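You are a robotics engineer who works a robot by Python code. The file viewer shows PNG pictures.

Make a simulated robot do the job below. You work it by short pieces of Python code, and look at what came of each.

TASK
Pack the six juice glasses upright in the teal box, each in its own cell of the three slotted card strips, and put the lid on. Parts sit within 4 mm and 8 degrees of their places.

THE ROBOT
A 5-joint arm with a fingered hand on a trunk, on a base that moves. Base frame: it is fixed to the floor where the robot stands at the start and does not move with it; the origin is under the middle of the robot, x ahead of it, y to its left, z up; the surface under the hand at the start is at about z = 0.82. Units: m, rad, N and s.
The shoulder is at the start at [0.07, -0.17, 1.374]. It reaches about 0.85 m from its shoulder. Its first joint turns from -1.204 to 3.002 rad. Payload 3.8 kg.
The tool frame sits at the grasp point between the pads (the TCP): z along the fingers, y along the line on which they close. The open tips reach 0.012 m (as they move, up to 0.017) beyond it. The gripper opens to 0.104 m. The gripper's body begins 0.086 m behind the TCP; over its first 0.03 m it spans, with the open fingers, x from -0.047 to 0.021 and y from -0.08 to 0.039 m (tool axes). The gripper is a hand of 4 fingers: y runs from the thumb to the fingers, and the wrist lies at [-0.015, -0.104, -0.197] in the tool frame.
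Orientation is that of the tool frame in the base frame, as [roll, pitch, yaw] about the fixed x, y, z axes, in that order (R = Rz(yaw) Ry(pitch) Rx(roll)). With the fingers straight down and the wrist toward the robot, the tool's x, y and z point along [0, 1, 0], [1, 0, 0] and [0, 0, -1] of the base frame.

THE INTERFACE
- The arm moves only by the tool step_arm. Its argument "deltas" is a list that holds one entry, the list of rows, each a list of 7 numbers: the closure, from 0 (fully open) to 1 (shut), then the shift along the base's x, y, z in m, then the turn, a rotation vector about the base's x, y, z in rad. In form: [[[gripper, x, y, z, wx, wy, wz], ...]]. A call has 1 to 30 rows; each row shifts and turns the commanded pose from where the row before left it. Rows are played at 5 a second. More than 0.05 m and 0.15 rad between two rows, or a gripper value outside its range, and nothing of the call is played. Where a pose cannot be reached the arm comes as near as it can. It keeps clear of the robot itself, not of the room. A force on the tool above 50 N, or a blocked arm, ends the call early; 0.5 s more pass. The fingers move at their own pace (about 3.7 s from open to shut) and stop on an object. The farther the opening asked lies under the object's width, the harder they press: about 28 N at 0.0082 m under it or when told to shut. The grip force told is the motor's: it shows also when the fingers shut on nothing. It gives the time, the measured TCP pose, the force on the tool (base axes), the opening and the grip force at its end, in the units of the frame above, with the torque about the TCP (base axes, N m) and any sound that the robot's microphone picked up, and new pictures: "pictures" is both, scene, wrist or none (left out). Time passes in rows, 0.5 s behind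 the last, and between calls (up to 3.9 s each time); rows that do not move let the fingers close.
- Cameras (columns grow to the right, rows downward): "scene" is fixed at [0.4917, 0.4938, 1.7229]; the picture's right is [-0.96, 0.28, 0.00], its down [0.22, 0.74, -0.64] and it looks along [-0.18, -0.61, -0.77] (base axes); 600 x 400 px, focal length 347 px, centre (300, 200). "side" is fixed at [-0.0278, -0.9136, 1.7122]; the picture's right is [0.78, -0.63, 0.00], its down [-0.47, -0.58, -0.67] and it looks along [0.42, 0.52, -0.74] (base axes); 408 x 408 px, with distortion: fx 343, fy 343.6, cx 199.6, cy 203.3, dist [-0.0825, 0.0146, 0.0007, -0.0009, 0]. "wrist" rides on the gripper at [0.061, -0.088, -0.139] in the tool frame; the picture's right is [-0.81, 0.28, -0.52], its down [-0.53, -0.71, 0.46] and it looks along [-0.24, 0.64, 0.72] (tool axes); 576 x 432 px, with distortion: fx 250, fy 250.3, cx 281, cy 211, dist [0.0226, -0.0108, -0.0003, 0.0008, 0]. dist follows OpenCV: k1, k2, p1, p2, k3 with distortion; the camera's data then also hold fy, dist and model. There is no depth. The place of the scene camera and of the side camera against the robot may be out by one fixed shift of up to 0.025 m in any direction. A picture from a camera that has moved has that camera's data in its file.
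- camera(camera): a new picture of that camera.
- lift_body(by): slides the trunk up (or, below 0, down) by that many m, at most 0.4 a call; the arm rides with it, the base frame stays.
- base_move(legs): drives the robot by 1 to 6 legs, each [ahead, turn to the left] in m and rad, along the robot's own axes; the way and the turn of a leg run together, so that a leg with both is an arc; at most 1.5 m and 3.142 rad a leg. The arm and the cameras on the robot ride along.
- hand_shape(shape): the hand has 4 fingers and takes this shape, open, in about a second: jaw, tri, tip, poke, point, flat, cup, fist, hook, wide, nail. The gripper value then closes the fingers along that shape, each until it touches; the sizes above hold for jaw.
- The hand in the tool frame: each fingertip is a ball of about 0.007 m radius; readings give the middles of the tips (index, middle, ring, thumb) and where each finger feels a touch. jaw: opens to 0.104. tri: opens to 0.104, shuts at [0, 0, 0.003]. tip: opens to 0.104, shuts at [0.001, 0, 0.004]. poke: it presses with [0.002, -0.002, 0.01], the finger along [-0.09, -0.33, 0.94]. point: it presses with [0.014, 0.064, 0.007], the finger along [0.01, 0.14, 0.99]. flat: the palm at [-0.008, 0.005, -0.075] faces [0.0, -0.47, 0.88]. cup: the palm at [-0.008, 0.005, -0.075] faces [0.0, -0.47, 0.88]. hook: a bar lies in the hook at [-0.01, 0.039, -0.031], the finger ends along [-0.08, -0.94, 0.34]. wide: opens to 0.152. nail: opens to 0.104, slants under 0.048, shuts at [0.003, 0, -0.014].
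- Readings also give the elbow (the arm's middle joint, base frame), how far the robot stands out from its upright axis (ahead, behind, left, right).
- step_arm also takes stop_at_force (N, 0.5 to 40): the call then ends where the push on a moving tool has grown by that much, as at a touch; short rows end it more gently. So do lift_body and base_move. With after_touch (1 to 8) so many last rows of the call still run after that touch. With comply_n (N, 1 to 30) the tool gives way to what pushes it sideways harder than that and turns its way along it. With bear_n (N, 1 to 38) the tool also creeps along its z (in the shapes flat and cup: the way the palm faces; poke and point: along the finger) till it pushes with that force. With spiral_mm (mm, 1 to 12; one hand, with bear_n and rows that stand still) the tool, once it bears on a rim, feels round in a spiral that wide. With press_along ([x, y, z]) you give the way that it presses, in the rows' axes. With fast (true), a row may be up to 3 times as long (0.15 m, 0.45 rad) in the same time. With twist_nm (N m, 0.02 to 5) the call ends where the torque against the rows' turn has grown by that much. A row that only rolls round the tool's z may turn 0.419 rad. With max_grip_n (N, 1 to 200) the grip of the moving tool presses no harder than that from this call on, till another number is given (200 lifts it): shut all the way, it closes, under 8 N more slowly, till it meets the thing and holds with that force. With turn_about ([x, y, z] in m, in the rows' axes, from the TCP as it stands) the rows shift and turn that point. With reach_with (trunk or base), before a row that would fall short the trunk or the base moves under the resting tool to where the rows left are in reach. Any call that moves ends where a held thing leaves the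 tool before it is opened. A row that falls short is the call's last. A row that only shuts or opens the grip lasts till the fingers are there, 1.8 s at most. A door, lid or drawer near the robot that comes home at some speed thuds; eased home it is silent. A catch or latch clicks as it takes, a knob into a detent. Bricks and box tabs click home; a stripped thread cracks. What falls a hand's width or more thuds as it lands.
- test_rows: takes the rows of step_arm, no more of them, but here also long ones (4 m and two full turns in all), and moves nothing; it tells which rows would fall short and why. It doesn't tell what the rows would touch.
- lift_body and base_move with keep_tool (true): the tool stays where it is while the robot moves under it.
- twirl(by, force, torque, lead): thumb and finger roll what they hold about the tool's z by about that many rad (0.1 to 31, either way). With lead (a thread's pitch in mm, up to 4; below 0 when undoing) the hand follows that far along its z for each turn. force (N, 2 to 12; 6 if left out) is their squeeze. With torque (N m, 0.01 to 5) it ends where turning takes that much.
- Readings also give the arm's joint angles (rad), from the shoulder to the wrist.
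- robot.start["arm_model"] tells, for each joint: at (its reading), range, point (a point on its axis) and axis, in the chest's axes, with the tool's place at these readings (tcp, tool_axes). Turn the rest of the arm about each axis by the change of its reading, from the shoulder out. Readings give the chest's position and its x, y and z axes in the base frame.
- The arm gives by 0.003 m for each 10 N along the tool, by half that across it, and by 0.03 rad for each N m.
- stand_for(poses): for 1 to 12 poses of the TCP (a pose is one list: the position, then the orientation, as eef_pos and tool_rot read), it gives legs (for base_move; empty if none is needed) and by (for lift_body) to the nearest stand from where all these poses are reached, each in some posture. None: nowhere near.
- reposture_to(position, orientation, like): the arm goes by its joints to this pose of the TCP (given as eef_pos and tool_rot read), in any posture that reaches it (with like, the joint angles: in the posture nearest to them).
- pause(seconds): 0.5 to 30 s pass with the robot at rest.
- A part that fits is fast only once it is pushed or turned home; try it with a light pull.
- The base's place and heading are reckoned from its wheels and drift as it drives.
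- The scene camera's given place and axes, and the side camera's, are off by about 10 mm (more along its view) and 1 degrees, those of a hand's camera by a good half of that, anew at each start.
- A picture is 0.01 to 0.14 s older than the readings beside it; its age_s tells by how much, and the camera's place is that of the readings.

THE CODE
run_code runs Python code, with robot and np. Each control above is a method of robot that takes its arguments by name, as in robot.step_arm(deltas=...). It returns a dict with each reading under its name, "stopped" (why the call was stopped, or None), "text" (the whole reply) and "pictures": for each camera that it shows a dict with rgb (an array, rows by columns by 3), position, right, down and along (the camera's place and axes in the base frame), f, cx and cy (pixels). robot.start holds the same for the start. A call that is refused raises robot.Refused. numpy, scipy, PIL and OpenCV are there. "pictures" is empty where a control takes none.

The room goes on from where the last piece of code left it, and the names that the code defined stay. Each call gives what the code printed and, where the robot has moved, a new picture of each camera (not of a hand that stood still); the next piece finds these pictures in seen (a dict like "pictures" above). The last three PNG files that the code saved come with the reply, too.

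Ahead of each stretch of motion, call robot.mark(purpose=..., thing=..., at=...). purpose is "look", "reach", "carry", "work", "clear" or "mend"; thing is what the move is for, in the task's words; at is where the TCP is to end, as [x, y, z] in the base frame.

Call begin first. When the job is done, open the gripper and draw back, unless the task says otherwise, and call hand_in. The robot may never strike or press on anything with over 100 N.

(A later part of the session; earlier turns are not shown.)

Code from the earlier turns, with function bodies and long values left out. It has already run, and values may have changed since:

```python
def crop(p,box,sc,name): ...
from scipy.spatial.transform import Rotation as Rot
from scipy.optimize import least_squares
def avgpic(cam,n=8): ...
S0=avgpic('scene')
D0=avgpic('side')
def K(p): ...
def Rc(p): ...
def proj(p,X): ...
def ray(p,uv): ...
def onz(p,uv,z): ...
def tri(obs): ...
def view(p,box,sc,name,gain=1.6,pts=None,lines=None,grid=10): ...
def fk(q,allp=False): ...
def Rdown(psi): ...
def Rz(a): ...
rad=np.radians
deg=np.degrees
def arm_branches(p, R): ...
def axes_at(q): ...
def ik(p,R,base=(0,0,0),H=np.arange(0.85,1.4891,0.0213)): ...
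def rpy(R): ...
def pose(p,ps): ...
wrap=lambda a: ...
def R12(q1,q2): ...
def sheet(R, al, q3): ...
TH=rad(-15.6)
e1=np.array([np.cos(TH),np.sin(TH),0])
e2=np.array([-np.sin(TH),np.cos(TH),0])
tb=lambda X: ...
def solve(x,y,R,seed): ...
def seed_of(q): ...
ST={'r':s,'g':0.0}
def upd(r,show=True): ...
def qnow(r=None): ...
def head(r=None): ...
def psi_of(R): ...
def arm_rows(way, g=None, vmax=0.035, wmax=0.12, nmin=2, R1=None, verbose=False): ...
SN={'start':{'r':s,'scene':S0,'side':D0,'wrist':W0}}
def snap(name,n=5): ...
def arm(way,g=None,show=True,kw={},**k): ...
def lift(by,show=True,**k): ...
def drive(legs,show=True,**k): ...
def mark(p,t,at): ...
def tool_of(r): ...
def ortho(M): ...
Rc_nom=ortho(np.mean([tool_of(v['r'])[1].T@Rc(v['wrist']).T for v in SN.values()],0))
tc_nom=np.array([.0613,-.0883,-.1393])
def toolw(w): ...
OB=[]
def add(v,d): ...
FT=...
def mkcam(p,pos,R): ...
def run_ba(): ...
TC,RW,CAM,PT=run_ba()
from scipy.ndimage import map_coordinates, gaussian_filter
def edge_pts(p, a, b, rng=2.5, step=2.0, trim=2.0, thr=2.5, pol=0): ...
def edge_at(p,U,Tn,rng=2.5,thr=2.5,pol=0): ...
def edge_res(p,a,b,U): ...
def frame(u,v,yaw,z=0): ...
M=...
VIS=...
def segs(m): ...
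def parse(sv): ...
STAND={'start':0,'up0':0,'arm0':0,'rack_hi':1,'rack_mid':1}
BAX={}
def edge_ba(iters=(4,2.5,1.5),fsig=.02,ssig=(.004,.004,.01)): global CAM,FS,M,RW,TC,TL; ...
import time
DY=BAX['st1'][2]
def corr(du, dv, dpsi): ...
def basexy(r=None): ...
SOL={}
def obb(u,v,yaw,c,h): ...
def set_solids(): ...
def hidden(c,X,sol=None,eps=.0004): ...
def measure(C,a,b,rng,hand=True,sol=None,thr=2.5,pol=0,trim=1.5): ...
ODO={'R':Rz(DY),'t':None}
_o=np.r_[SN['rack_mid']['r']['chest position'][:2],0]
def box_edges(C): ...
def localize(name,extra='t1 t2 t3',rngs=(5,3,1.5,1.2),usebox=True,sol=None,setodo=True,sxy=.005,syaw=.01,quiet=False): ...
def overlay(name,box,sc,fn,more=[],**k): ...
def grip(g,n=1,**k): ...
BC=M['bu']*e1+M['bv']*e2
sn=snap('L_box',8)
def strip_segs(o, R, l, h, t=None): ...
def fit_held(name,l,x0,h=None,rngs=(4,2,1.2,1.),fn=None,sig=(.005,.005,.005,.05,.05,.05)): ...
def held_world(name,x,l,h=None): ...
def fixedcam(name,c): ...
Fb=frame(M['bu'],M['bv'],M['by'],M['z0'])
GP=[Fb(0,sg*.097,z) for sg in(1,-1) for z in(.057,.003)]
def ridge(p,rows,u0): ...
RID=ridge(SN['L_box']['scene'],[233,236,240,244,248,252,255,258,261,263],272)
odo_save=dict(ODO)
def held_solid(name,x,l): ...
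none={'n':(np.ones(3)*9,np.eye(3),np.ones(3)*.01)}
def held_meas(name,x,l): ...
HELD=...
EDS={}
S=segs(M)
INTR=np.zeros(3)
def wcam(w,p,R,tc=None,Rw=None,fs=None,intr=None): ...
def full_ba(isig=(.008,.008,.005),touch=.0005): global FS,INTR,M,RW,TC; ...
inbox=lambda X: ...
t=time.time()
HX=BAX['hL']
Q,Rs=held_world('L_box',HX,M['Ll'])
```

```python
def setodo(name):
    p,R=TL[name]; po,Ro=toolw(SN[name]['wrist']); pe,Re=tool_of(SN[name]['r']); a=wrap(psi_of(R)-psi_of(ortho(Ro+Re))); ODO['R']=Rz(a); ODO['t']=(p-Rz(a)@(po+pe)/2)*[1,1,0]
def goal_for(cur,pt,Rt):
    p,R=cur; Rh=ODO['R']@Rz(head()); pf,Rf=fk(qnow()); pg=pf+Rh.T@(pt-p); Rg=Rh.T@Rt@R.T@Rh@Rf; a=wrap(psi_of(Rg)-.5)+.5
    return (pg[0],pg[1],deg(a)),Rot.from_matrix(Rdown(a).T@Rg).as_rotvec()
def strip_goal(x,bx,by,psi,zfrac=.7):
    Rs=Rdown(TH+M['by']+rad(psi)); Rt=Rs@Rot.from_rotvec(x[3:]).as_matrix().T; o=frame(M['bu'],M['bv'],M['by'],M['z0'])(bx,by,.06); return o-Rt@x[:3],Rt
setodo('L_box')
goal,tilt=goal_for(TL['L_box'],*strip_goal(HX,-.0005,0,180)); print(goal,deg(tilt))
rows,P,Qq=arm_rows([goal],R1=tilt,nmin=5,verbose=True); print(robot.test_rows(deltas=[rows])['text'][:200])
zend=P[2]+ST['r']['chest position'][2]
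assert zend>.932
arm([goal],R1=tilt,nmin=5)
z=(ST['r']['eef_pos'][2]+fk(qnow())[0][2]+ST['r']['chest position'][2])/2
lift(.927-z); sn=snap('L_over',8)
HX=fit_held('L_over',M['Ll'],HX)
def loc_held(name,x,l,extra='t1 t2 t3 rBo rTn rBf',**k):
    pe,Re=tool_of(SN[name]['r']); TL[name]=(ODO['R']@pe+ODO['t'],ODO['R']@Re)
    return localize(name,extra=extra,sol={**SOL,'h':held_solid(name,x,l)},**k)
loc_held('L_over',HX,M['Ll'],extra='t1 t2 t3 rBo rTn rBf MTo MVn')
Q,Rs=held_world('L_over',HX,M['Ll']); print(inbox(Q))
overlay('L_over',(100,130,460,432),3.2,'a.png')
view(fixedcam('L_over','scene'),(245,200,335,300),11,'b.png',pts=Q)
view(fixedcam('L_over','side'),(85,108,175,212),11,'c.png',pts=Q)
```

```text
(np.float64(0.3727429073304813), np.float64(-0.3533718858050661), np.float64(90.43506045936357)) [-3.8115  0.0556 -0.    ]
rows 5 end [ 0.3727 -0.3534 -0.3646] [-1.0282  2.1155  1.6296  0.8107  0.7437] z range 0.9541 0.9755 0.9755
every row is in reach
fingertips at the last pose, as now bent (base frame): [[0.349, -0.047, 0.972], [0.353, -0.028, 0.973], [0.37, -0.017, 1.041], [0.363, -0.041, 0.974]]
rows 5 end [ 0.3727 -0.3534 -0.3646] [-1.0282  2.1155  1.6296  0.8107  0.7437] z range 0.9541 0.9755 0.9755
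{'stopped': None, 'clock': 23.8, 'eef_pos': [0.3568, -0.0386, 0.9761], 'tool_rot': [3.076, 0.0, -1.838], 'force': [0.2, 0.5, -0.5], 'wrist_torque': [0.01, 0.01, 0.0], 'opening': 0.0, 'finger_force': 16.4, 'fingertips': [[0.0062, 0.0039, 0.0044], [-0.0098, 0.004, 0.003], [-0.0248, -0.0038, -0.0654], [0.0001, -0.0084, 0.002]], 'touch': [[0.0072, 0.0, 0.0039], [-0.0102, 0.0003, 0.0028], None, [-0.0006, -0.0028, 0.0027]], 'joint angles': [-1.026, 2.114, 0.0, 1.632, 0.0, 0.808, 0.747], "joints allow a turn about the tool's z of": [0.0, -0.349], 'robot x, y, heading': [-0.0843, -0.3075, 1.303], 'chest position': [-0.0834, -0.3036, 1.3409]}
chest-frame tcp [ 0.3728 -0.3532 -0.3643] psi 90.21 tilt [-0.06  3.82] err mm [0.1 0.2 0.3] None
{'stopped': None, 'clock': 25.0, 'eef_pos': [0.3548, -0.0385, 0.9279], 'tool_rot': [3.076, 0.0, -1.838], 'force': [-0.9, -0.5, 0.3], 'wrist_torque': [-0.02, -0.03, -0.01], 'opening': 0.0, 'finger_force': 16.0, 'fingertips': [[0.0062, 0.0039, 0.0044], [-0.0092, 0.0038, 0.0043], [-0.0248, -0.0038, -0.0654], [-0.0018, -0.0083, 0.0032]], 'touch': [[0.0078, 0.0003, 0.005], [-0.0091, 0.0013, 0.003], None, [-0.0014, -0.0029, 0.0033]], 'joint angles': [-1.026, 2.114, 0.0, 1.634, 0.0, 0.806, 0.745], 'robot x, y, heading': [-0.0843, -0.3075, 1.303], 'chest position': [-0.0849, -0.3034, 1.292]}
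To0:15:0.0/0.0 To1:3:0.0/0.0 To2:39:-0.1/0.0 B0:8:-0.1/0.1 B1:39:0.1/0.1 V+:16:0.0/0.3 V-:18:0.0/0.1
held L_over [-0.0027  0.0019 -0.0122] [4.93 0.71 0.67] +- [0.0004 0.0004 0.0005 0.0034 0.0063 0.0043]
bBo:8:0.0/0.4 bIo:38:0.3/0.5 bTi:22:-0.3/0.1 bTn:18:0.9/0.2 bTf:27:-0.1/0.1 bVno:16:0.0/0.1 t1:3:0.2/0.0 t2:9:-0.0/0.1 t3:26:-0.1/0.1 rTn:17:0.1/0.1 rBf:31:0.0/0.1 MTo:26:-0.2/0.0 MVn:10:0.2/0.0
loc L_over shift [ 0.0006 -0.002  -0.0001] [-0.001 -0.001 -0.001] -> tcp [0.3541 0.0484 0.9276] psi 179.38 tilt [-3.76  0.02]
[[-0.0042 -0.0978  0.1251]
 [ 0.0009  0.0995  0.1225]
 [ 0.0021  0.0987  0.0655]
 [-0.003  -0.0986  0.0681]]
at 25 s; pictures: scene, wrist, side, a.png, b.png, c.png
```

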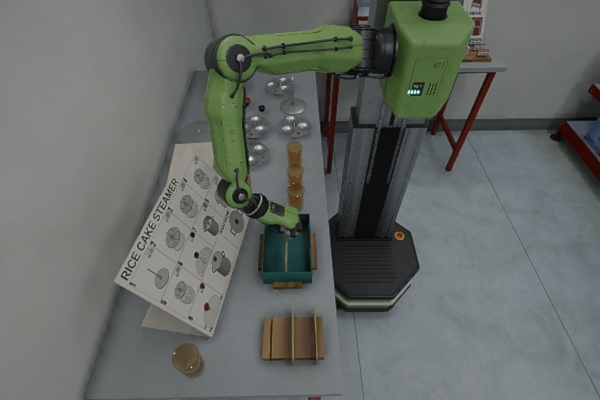

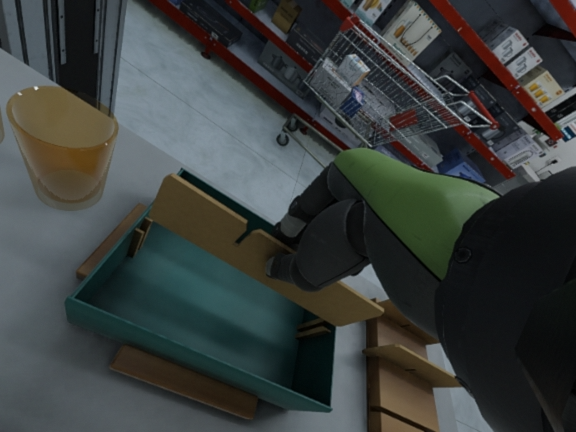

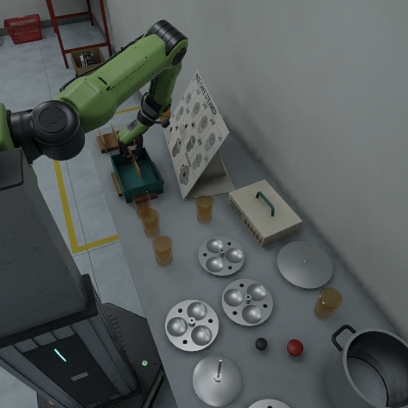

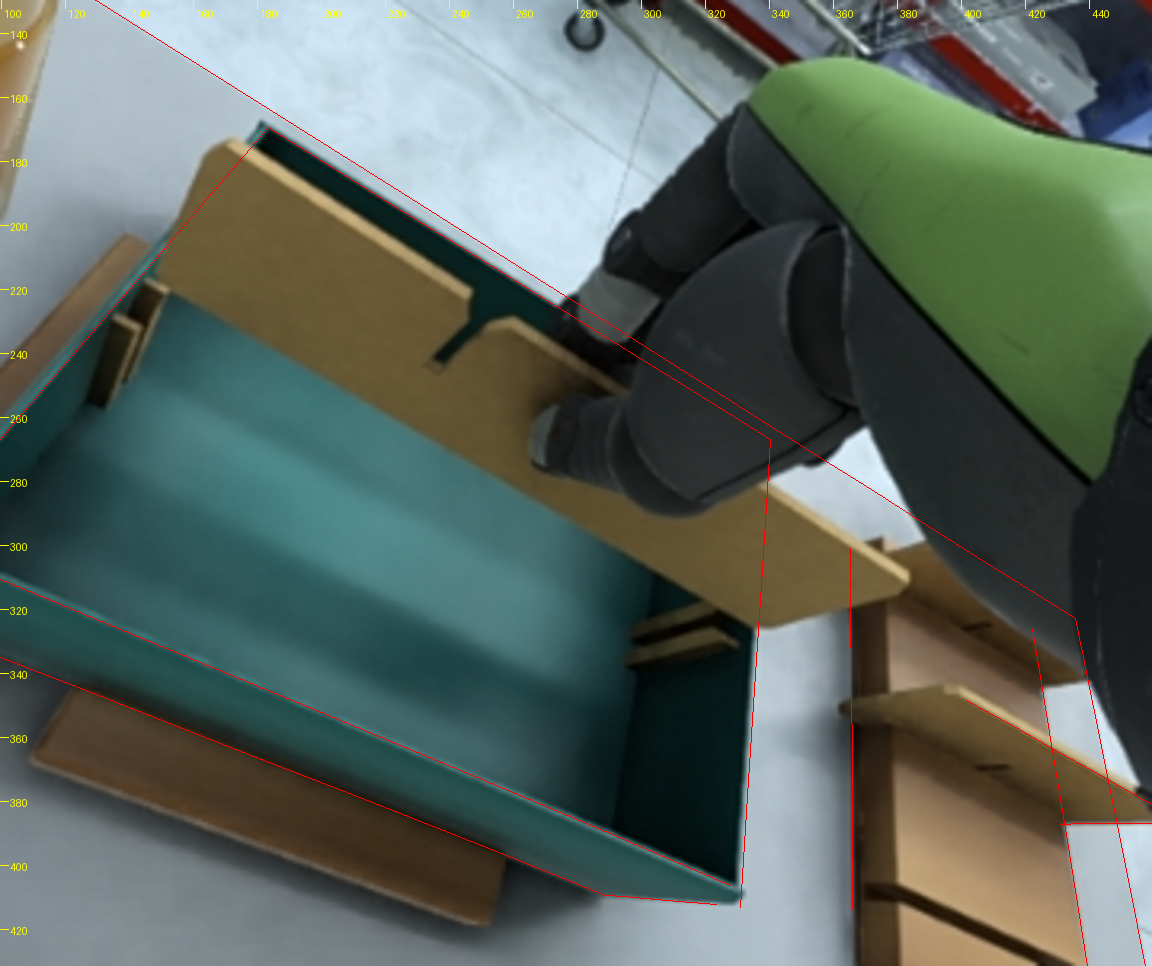

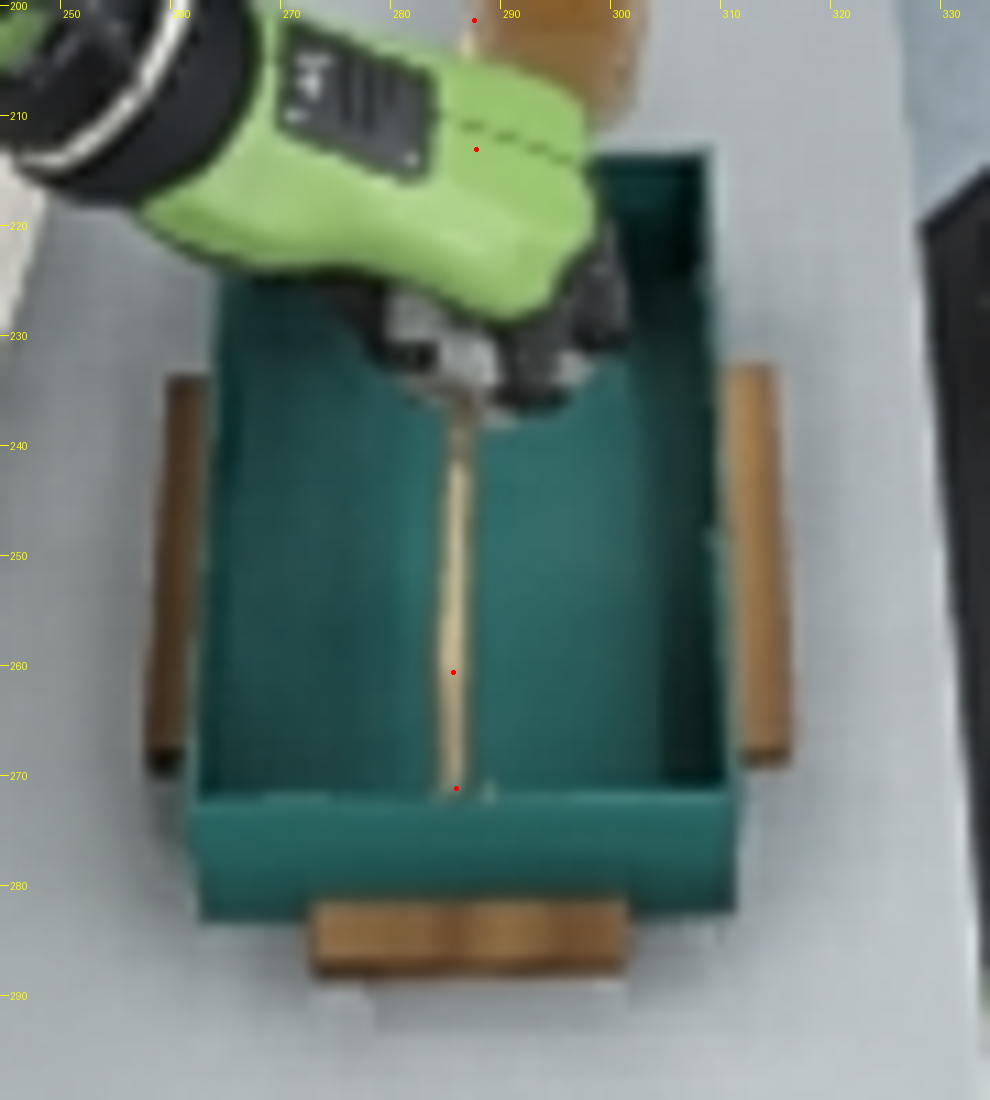

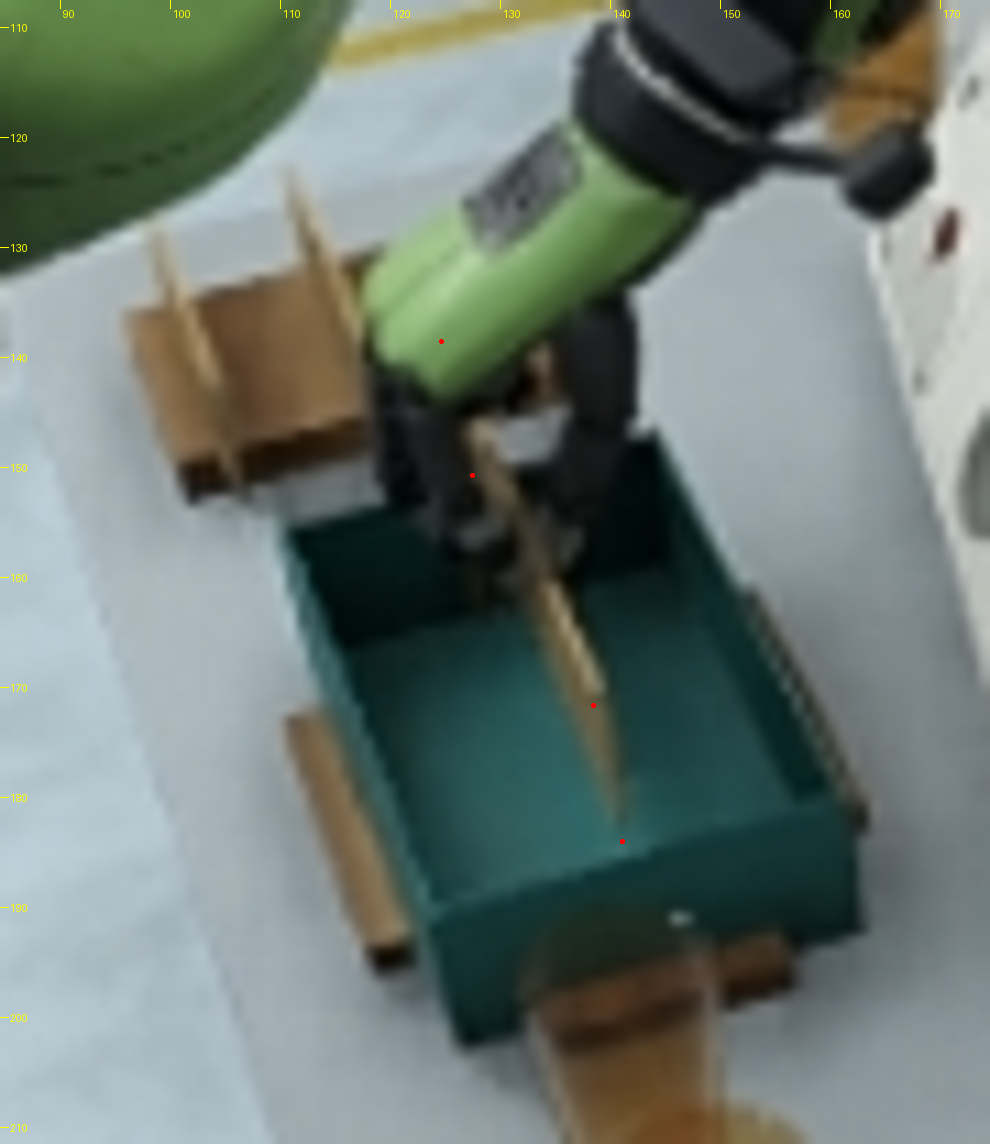

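```python
x=HX.copy(); x[5]-=rad(.15); x[4]*=.7; x[3]-=rad(.4)
goal,tilt=goal_for(TL['L_over'],*strip_goal(x,-.0008,0,180)); print(goal,deg(tilt))
rows,P,Qq=arm_rows([goal],R1=tilt,nmin=2,verbose=True)
assert P[2]-fk(qnow())[0][2]>-.004
arm([goal],R1=tilt,nmin=2)
sn=snap('L_over2',5); HX=fit_held('L_over2',M['Ll'],HX); loc_held('L_over2',HX,M['Ll'],extra='t1 t2 t3 rBo rTn rBf MTo MVn')
Q,Rs=held_world('L_over2',HX,M['Ll']); print(inbox(Q))
b=inbox(Q)[2:]
if np.abs(b[:,0]+.0007).max()<.0022 and abs(b[:,1].mean())<.002:
    lift(.045-b[:,2].mean(),stop_at_force=4)
    sn=snap('L_in',5); HX=fit_held('L_in',M['Ll'],HX); loc_held('L_in',HX,M['Ll'],extra='t1 t2 t3 rBo rTn rBf MTo MVn')
    Q,Rs=held_world('L_in',HX,M['Ll']); print(inbox(Q))
view(sn['wrist'],(100,130,460,432),3.2,'a.png')
```

```text
(np.float64(0.37195136479487817), np.float64(-0.35340588092972747), np.float64(91.64346916181466)) [-4.5956 -0.5676 -0.    ]
rows 2 end [ 0.372  -0.3534 -0.3628] [-1.0262  2.1103  1.6241  0.8312  0.719 ] z range 0.9272 0.9292 0.9292
rows 2 end [ 0.372  -0.3534 -0.3628] [-1.0262  2.1103  1.6241  0.8312  0.719 ] z range 0.9272 0.9292 0.9292
{'stopped': None, 'clock': 25.7, 'eef_pos': [0.3567, -0.0402, 0.9283], 'tool_rot': [3.065, 0.008, -1.812], 'force': [0.1, -0.7, -0.1], 'wrist_torque': [0.03, 0.01, -0.02], 'opening': 0.0, 'finger_force': 16.2, 'fingertips': [[0.0095, 0.004, 0.0041], [-0.01, 0.0047, 0.0042], [-0.0248, -0.0038, -0.0654], [-0.0018, -0.0083, 0.0032]], 'touch': [[0.0087, -0.0007, 0.0042], [-0.0104, 0.0, 0.0033], None, [-0.0011, -0.0029, 0.0027]], 'joint angles': [-1.028, 2.114, 0.0, 1.623, 0.0, 0.831, 0.721], "joints allow a turn about the tool's z of": [0.0, -0.175], 'robot x, y, heading': [-0.0843, -0.3076, 1.303], 'chest position': [-0.0845, -0.3034, 1.292]}
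chest-frame tcp [ 0.372  -0.3538 -0.363 ] psi 91.71 tilt [0.28 4.42] err mm [ 0.  -0.4 -0.2] None
To0:13:0.0/0.0 To1:4:0.0/0.0 To2:39:-0.0/0.0 B0:6:-0.3/0.3 B1:39:0.1/0.1 V+:17:0.0/0.2 V-:18:-0.0/0.1
held L_over2 [-0.0023  0.0022 -0.012 ] [ 5.43  0.78 -0.71] +- [0.0004 0.0004 0.0006 0.0042 0.007  0.005 ]
bBo:6:0.2/0.2 bIo:40:0.2/0.5 bTi:22:-0.3/0.1 bTn:19:1.0/0.2 bTf:24:-0.1/0.1 bVno:16:0.0/0.1 t1:6:0.0/0.0 t2:11:-0.0/0.1 t3:26:-0.1/0.1 rTn:16:0.1/0.1 rBf:30:-0.1/0.1 MTo:30:-0.1/0.0 MVn:13:0.1/0.1
loc L_over2 shift [-0.0001  0.0008  0.0002] [-0.     -0.0008 -0.0012] -> tcp [0.3554 0.0484 0.9289] psi 180.72 tilt [-4.39  0.43]
[[ 0.0017 -0.0984  0.1254]
 [-0.0026  0.099   0.1245]
 [-0.0015  0.0987  0.0675]
 [ 0.0027 -0.0986  0.0684]]
at 26 s; pictures: scene, wrist, side, a.png
```

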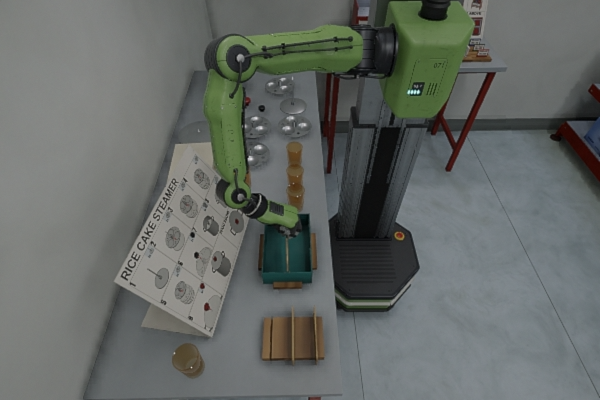

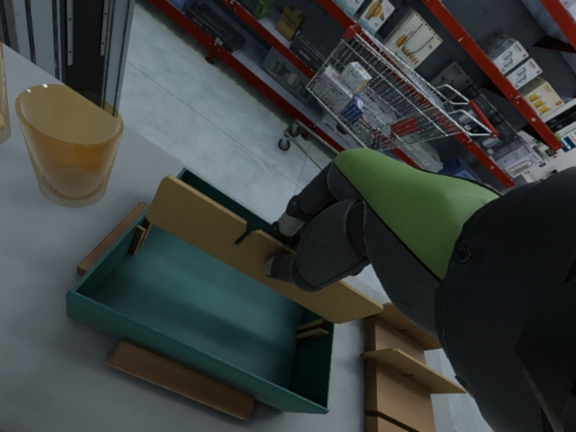

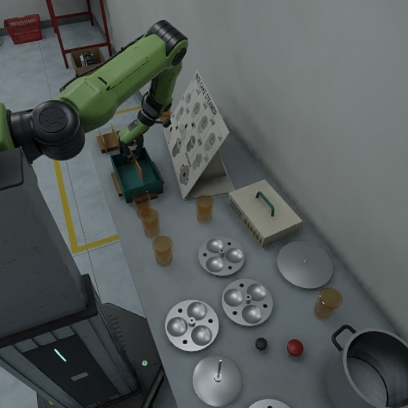

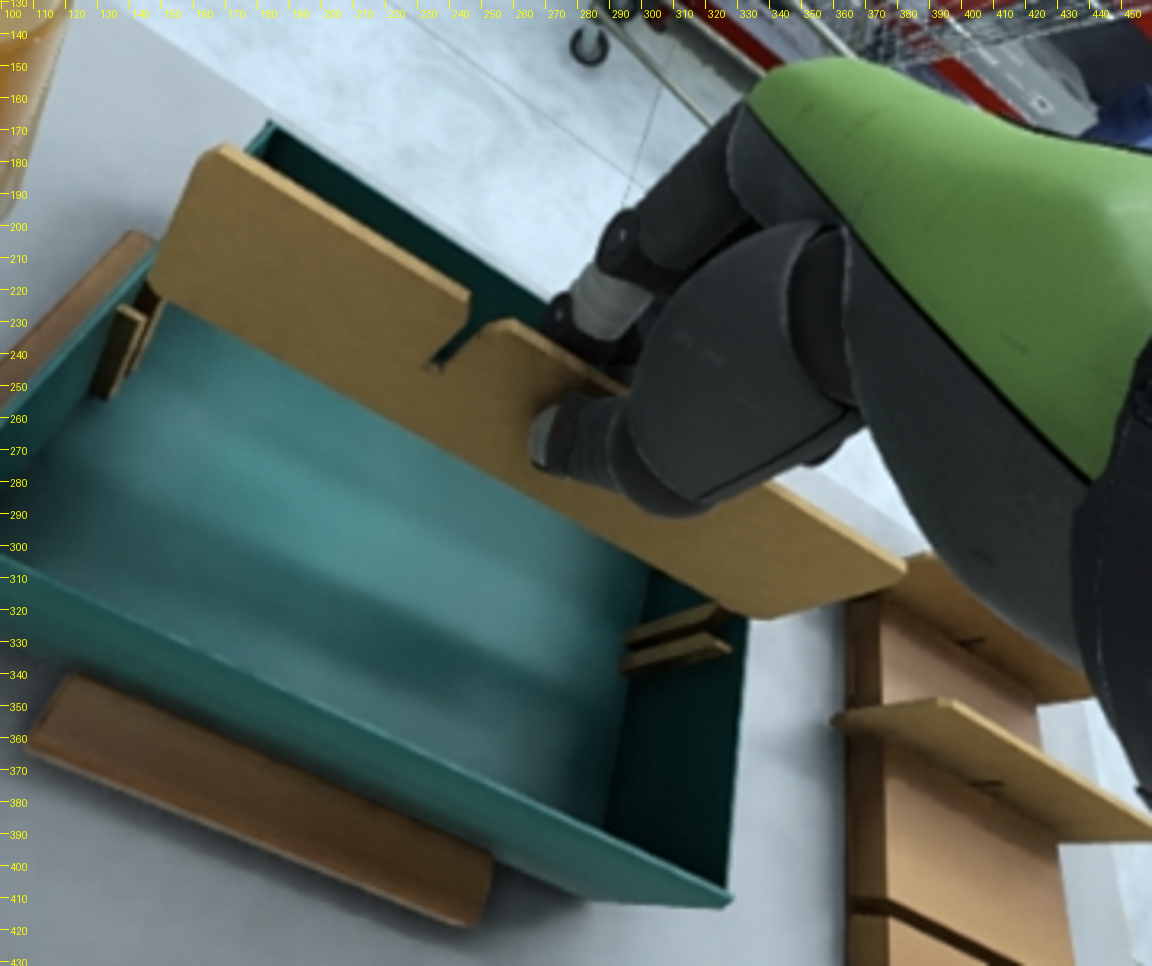

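```python
x=HX.copy(); x[5]=rad(-.2); x[4]=rad(.6); x[3]=rad(5)
goal,tilt=goal_for(TL['L_over2'],*strip_goal(x,-.0008,0,180)); print(goal,deg(tilt))
arm([goal],R1=tilt,nmin=1)
lift(-.026,stop_at_force=4)
sn=snap('L_in',5); HX=fit_held('L_in',M['Ll'],HX); loc_held('L_in',HX,M['Ll'],extra='t1 t2 t3 rBo rTn rBf MTo MVn')
Q,Rs=held_world('L_in',HX,M['Ll']); print(inbox(Q))
view(sn['wrist'],(100,130,460,432),3.2,'a.png',gain=2)
```

```text
(np.float64(0.3716842534261202), np.float64(-0.3532679228654077), np.float64(90.98076993346456)) [-5.031  -0.5224 -0.    ]
rows 1 end [ 0.3717 -0.3533 -0.3616] [-1.0204  2.1011  1.6249  0.8343  0.7262] z range 0.9287 0.9304 0.9304
{'stopped': None, 'clock': 26.3, 'eef_pos': [0.355, -0.0394, 0.9305], 'tool_rot': [3.051, 0.009, -1.821], 'force': [0.6, -0.6, -0.5], 'wrist_torque': [0.02, -0.01, -0.03], 'opening': 0.0, 'finger_force': 16.0, 'fingertips': [[0.0095, 0.004, 0.0041], [-0.01, 0.0047, 0.0042], [-0.0248, -0.0038, -0.0654], [-0.0018, -0.0083, 0.0032]], 'touch': [[0.0089, 0.0, 0.0046], [-0.01, -0.0001, 0.0035], None, [-0.0013, -0.0027, 0.0024]], 'joint angles': [-1.019, 2.101, 0.0, 1.625, 0.0, 0.836, 0.724], "joints allow a turn about the tool's z of": [0.0, -0.175], 'robot x, y, heading': [-0.0843, -0.3076, 1.303], 'chest position': [-0.0846, -0.3034, 1.292]}
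chest-frame tcp [ 0.3718 -0.3532 -0.361 ] psi 91.13 tilt [0.53 5.09] err mm [0.1 0.  0.6] None
{'stopped': None, 'clock': 28.6, 'eef_pos': [0.3554, -0.0404, 0.9027], 'tool_rot': [3.048, 0.008, -1.821], 'force': [-0.5, -0.4, 1.0], 'wrist_torque': [0.04, -0.03, 0.02], 'opening': 0.0, 'finger_force': 16.4, 'fingertips': [[0.0095, 0.004, 0.0041], [-0.0076, 0.0043, 0.0034], [-0.0248, -0.0038, -0.0654], [0.0006, -0.0092, 0.0036]], 'touch': [[0.0089, 0.0006, 0.0042], [-0.0067, -0.0003, 0.0032], None, [0.0007, -0.0039, 0.0029]], 'joint angles': [-1.019, 2.101, 0.0, 1.623, 0.0, 0.841, 0.726], 'robot x, y, heading': [-0.0843, -0.3075, 1.303], 'chest position': [-0.0839, -0.3039, 1.2639]}
To0:14:-0.0/0.0 To1:4:0.1/0.0 To2:39:-0.0/0.0 B0:7:-0.0/0.5 B1:39:0.0/0.1 V+:14:-0.1/0.3 V-:18:0.0/0.1
held L_in [-0.0011  0.0018 -0.0126] [ 5.02  0.46 -0.08] +- [0.0004 0.0004 0.0006 0.0042 0.0073 0.0052]
bBo:10:-0.2/0.2 bIo:40:0.3/0.5 bTi:21:-0.2/0.1 bTn:23:0.0/0.1 bTf:29:0.1/0.3 bVno:19:0.0/0.1 bVfo:9:0.2/0.2 t3:18:-0.3/0.3 rTn:10:0.2/0.1 rBf:29:-0.1/0.1 MTo:13:0.0/0.0 MVn:3:0.1/0.0
loc L_in shift [ 0.      0.0011 -0.0001] [-0.0003  0.0002  0.0017] -> tcp [0.3547 0.0493 0.9029] psi 180.28 tilt [-5.32  0.4 ]
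[[-0.0002 -0.0986  0.0995]
 [-0.0007  0.0988  0.0994]
 [-0.001   0.0988  0.0424]
 [-0.0005 -0.0986  0.0425]]
at 29 s; pictures: scene, wrist, side, a.png
```

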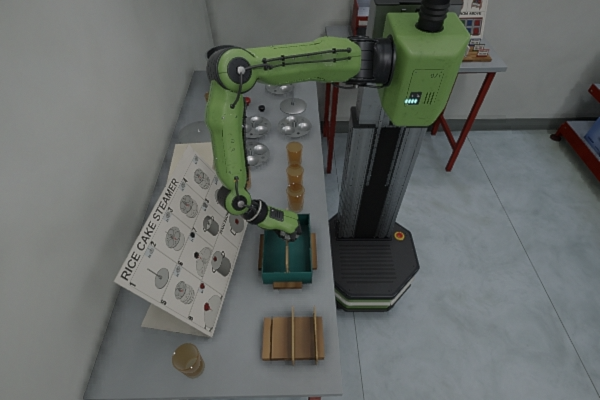

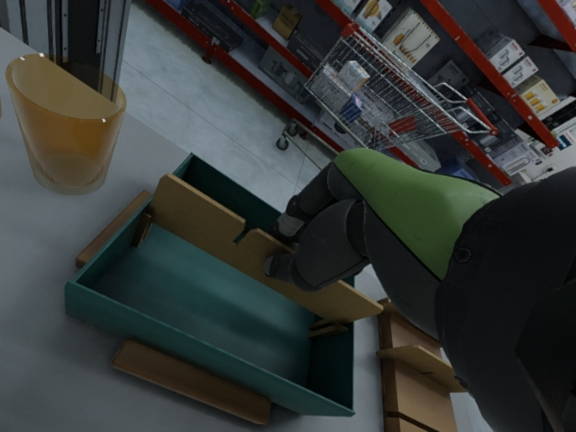

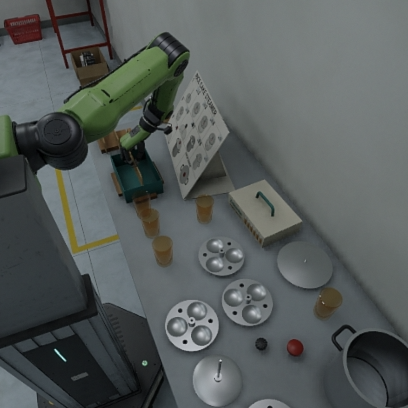

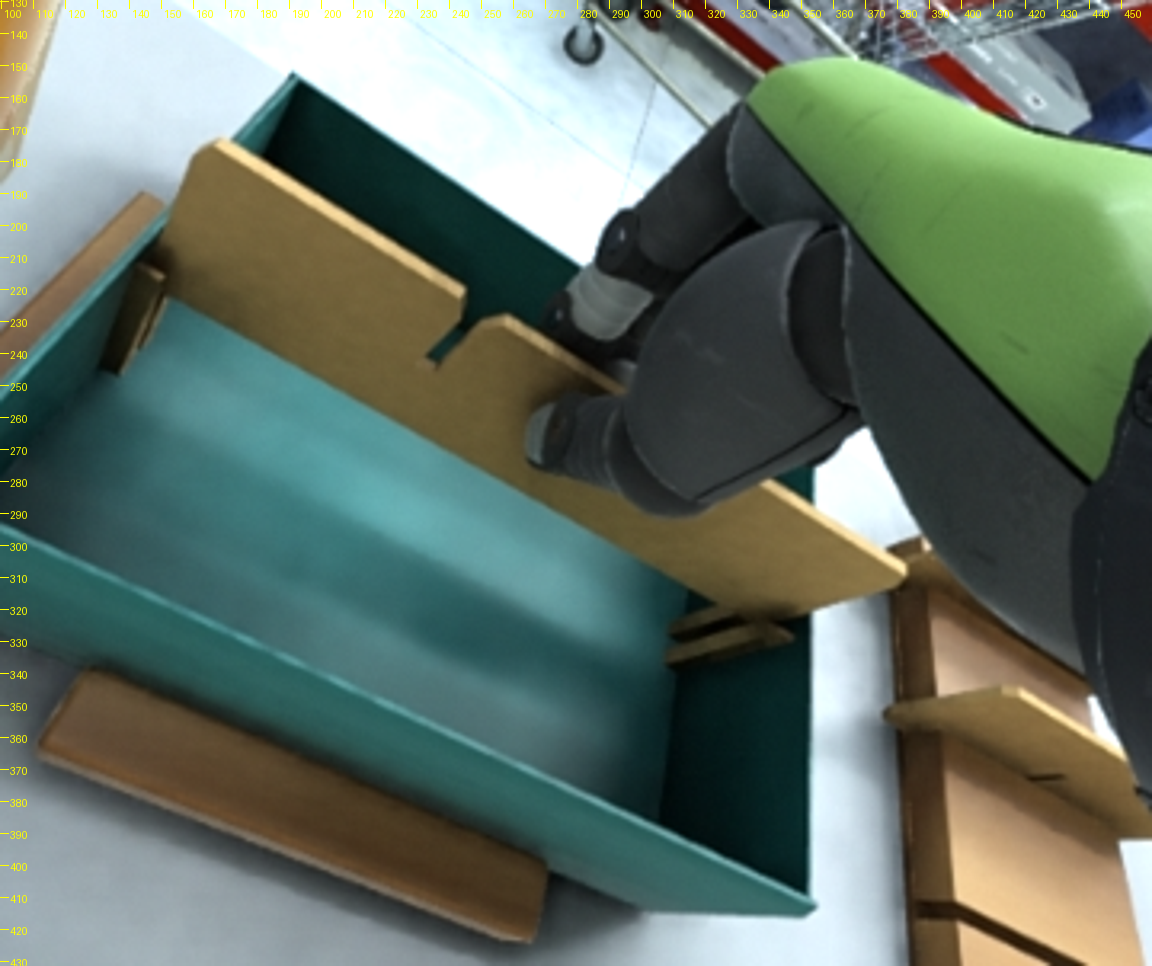

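```python
lift(-.043,stop_at_force=6)
sn=snap('L_home',5); HX=fit_held('L_home',M['Ll'],HX); loc_held('L_home',HX,M['Ll'],extra='t1 t2 t3 rBo rTn rBf MTo MVn')
Q,Rs=held_world('L_home',HX,M['Ll']); print(inbox(Q))
view(sn['wrist'],(100,110,460,432),3.2,'a.png',gain=2)
```

```text
{'stopped': 'the force on the tool changed by as much as was asked; the commanded pose is now the measured one', 'clock': 31.9, 'eef_pos': [0.3551, -0.0392, 0.8639], 'tool_rot': [3.048, 0.006, -1.818], 'force': [0.3, -1.5, 3.3], 'wrist_torque': [-0.01, -0.04, 0.03], 'opening': 0.0, 'finger_force': 16.0, 'fingertips': [[0.0095, 0.004, 0.0041], [-0.0076, 0.0043, 0.0034], [-0.0248, -0.0038, -0.0654], [0.0006, -0.0092, 0.0036]], 'touch': [[0.0089, -0.0003, 0.0032], [-0.0073, 0.0003, 0.0033], None, [0.001, -0.0028, 0.0026]], 'joint angles': [-1.016, 2.103, 0.0, 1.621, 0.0, 0.848, 0.73], 'robot x, y, heading': [-0.0843, -0.3076, 1.303], 'chest position': [-0.0844, -0.3046, 1.2228]}
To0:12:-0.0/0.0 To1:5:0.0/0.0 To2:38:-0.0/0.0 B1:32:0.0/0.1 V+:2:-0.0/0.1 V-:15:0.0/0.1
held L_home [-0.0006  0.0034 -0.0105] [5.86 0.49 0.19] +- [0.0007 0.0008 0.0011 0.0072 0.0114 0.0087]
bBo:12:-0.3/0.2 bIo:39:0.2/0.5 bTi:20:-0.6/0.1 bTn:27:0.1/0.1 bTf:37:0.0/0.2 bVno:26:0.1/0.2 bVfo:16:-0.0/0.2 t3:17:-0.4/0.1 rBf:25:-0.0/0.1
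loc L_home shift [ 0.0006 -0.0002 -0.0007] [-0.0008  0.0001 -0.0015] -> tcp [0.3548 0.0494 0.8635] psi 180.34 tilt [-5.47  0.27]
[[-0.0022 -0.099   0.0586]
 [-0.0021  0.0984  0.0579]
 [-0.0017  0.0982  0.0009]
 [-0.0018 -0.0992  0.0016]]
at 32 s; pictures: scene, wrist, side, a.png
```

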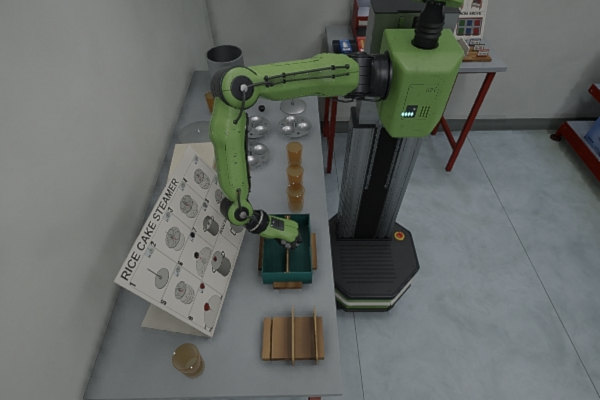

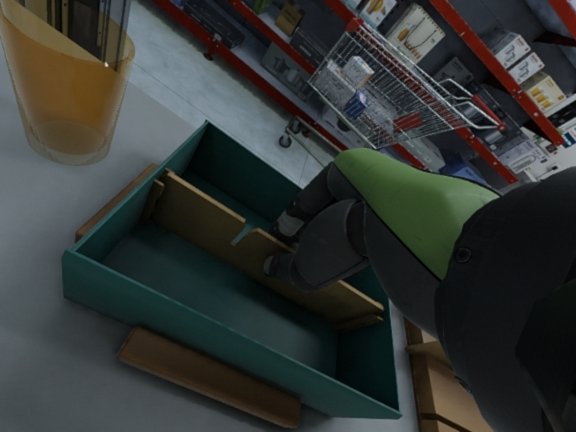

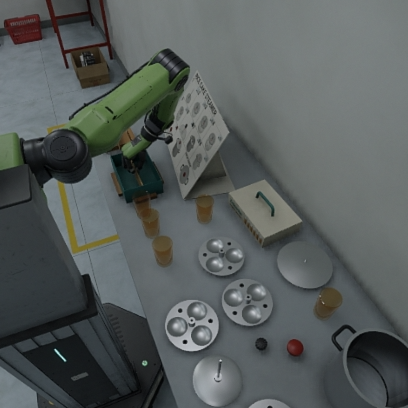

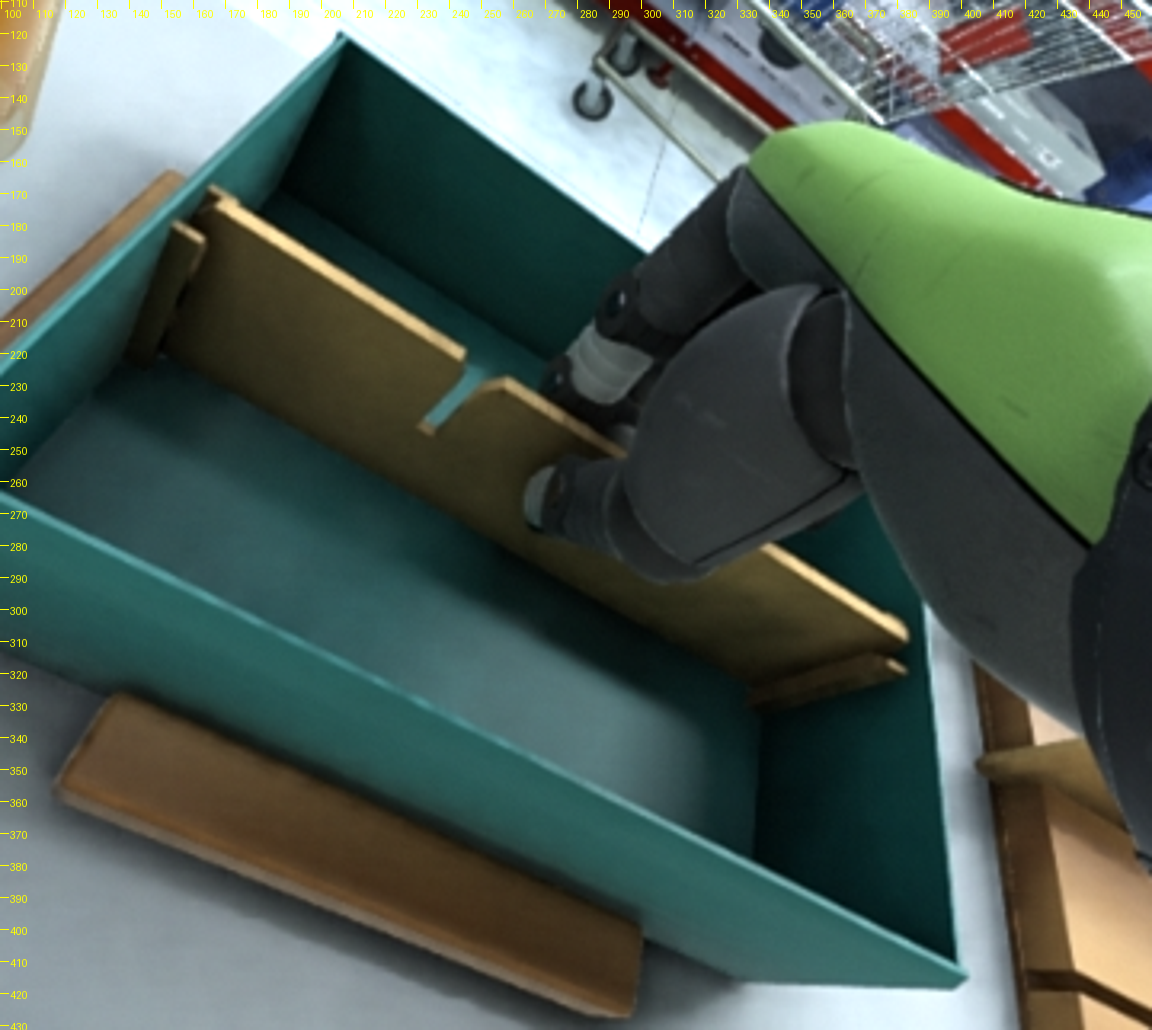

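```python
mark('clear','long slotted card strip',BC+[0,0,.92])
grip(.68); lift(.055); snap('L_out',5)
SOL['Lb']=obb(M['bu'],M['bv'],M['by'],(0,0,.031),(M['st'],M['Ll'],.029))
p,R=localize('L_out',extra='t1 t2 t3 rBo rTn rBf MTo MVn')
mark('reach','first short slotted card strip',M['Mu']*e1+(M['Mv']-.025)*e2+[0,0,.865])
drive([(M['Mv']-.025-tb(p)[1],0)]); sn=snap('M_hi',5)
p,R=localize('M_hi',extra='t1 t2 t3 rBo MTo ITo MVf IVf MVn')
def Rtool(psi,roll=0,pitch=0): return Rdown(TH+rad(psi))@Rot.from_rotvec([rad(roll),rad(pitch),0]).as_matrix()
goal,tilt=goal_for((p,R),(M['Mu']-.0003)*e1+(M['Mv']-.025)*e2,Rtool(180,-4)); print(goal,deg(tilt))
rows,P,Qq=arm_rows([goal],R1=tilt,verbose=True); assert P[2]+ST['r']['chest position'][2]>.897
arm([goal],R1=tilt,nmin=3); sn=snap('M_pre',5)
p,R=localize('M_pre',extra='t1 t2 t3 rBo MTo ITo MVf IVf MVn')
view(SN['L_out']['wrist'],(60,110,420,432),3.2,'a.png',gain=2)
```

```text
{'stopped': None, 'clock': 33.3, 'eef_pos': [0.3562, -0.039, 0.8635], 'tool_rot': [3.048, 0.005, -1.821], 'force': [0.3, 0.3, 0.3], 'mean force': [-0.01, 0.02, 1.03], 'wrist_torque': [-0.01, -0.01, 0.0], 'opening': 0.0332, 'finger_force': 0.1, 'fingertips': [[0.0093, 0.0231, 0.0028], [-0.0079, 0.0237, 0.0032], [-0.0254, -0.0069, -0.0562], [-0.0006, -0.0237, 0.0034]], 'joint angles': [-1.016, 2.101, 0.0, 1.621, 0.0, 0.846, 0.728], "joints allow a turn about the tool's z of": [0.0, -0.175], 'robot x, y, heading': [-0.0843, -0.3075, 1.303], 'chest position': [-0.084, -0.3043, 1.2228]}
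{'stopped': None, 'clock': 34.6, 'eef_pos': [0.3561, -0.0402, 0.9189], 'tool_rot': [3.048, 0.005, -1.821], 'force': [0.6, -0.5, 0.1], 'wrist_torque': [-0.01, -0.01, 0.01], 'opening': 0.033, 'finger_force': 0.0, 'fingertips': [[0.008, 0.0229, 0.0046], [-0.0079, 0.0237, 0.0032], [-0.0254, -0.0069, -0.0562], [-0.0006, -0.0237, 0.0034]], 'joint angles': [-1.018, 2.101, 0.0, 1.623, 0.0, 0.843, 0.726], 'robot x, y, heading': [-0.0843, -0.3076, 1.303], 'chest position': [-0.0837, -0.3041, 1.2785]}
bBo:10:-0.2/0.2 bIo:40:0.2/0.5 bTi:22:-0.3/0.1 bTn:29:-0.0/0.2 bTf:38:0.2/0.3 bVno:17:0.1/0.2 bVfo:9:0.1/0.2 t1:2:-0.1/0.1 t2:7:0.1/0.1 t3:27:-0.3/0.4 rTn:16:0.1/0.1 rBf:31:-0.2/0.2 MTo:22:0.0/0.0 MVn:9:-0.0/0.1
loc L_out shift [-0.0006  0.0002 -0.001 ] [0.0006 0.0006 0.0022] -> tcp [0.3546 0.0493 0.9175] psi 180.29 tilt [-5.41  0.33]
{'stopped': None, 'clock': 36.7, 'eef_pos': [0.4192, 0.1905, 0.9182], 'tool_rot': [3.048, 0.005, -1.823], 'force': [-0.8, 0.4, -0.8], 'wrist_torque': [-0.04, 0.0, 0.0], 'opening': 0.033, 'finger_force': 0.1, 'fingertips': [[0.008, 0.0229, 0.0046], [-0.0079, 0.0237, 0.0032], [-0.0254, -0.0069, -0.0562], [-0.0006, -0.0237, 0.0034]], 'joint angles': [-1.018, 2.101, 0.0, 1.621, 0.0, 0.845, 0.728], 'robot x, y, heading': [-0.0224, -0.0768, 1.302], 'chest position': [-0.0196, -0.074, 1.2788]}
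bBo:5:0.2/0.1 bTi:31:-0.2/0.2 bBn:11:-0.1/0.1 bIn:39:0.1/0.1 bVni:16:0.3/0.1 t1:3:-0.0/0.0 t2:14:-0.2/0.2 t3:34:-0.0/0.3 rBo:37:-0.4/0.2 MTo:19:0.3/0.1 ITo:15:0.1/0.1 MVf:12:-0.3/0.1 IVf:12:0.0/0.1
loc M_hi shift [0.0015 0.0034 0.001 ] [-0.0008  0.0003 -0.0007] -> tcp [0.3598 0.2914 0.9186] psi 180.14 tilt [-5.38  0.29]
(np.float64(0.36265149076986586), np.float64(-0.3324792144487885), np.float64(90.93181473063522)) [-3.9128 -0.0861 -0.    ]
rows 2 end [ 0.3627 -0.3325 -0.3701] [-1.0271  2.1184  1.7126  0.7322  0.7382] z range 0.9087 0.9187 0.9087
rows 3 end [ 0.3627 -0.3325 -0.3701] [-1.0271  2.1184  1.7126  0.7322  0.7382] z range 0.9087 0.9187 0.9087
{'stopped': None, 'clock': 37.7, 'eef_pos': [0.3954, 0.1865, 0.9084], 'tool_rot': [3.069, 0.003, -1.822], 'force': [-0.2, -0.7, 1.0], 'wrist_torque': [-0.03, -0.01, 0.03], 'opening': 0.033, 'finger_force': 0.1, 'fingertips': [[0.008, 0.0229, 0.0046], [-0.0079, 0.0237, 0.0032], [-0.0254, -0.0069, -0.0562], [-0.0006, -0.0237, 0.0034]], 'joint angles': [-1.026, 2.117, 0.0, 1.714, 0.0, 0.733, 0.735], "joints allow a turn about the tool's z of": [0.0, -0.349], 'robot x, y, heading': [-0.0224, -0.0768, 1.304], 'chest position': [-0.0216, -0.0754, 1.2787]}
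chest-frame tcp [ 0.3623 -0.3322 -0.3698] psi 91.06 tilt [0.12 4.03] err mm [-0.3  0.3  0.3] None
bTi:30:-0.1/0.1 bBn:11:-0.3/0.3 bIn:34:0.0/0.2 bVni:16:0.1/0.1 t1:13:-0.4/0.2 t2:15:-0.1/0.1 t3:33:-0.0/0.1 rBo:39:-0.1/0.1 MTo:15:0.0/0.1 ITo:10:0.0/0.0 MVf:12:-0.9/0.1 IVf:13:-0.4/0.0 MVn:14:0.6/0.1
loc M_pre shift [-0.0002 -0.0005  0.0006] [-0.0008  0.0004  0.0011] -> tcp [0.338  0.2809 0.909 ] psi 180.26 tilt [-4.11  0.12]
at 38 s; pictures: scene, wrist, side, a.png
```

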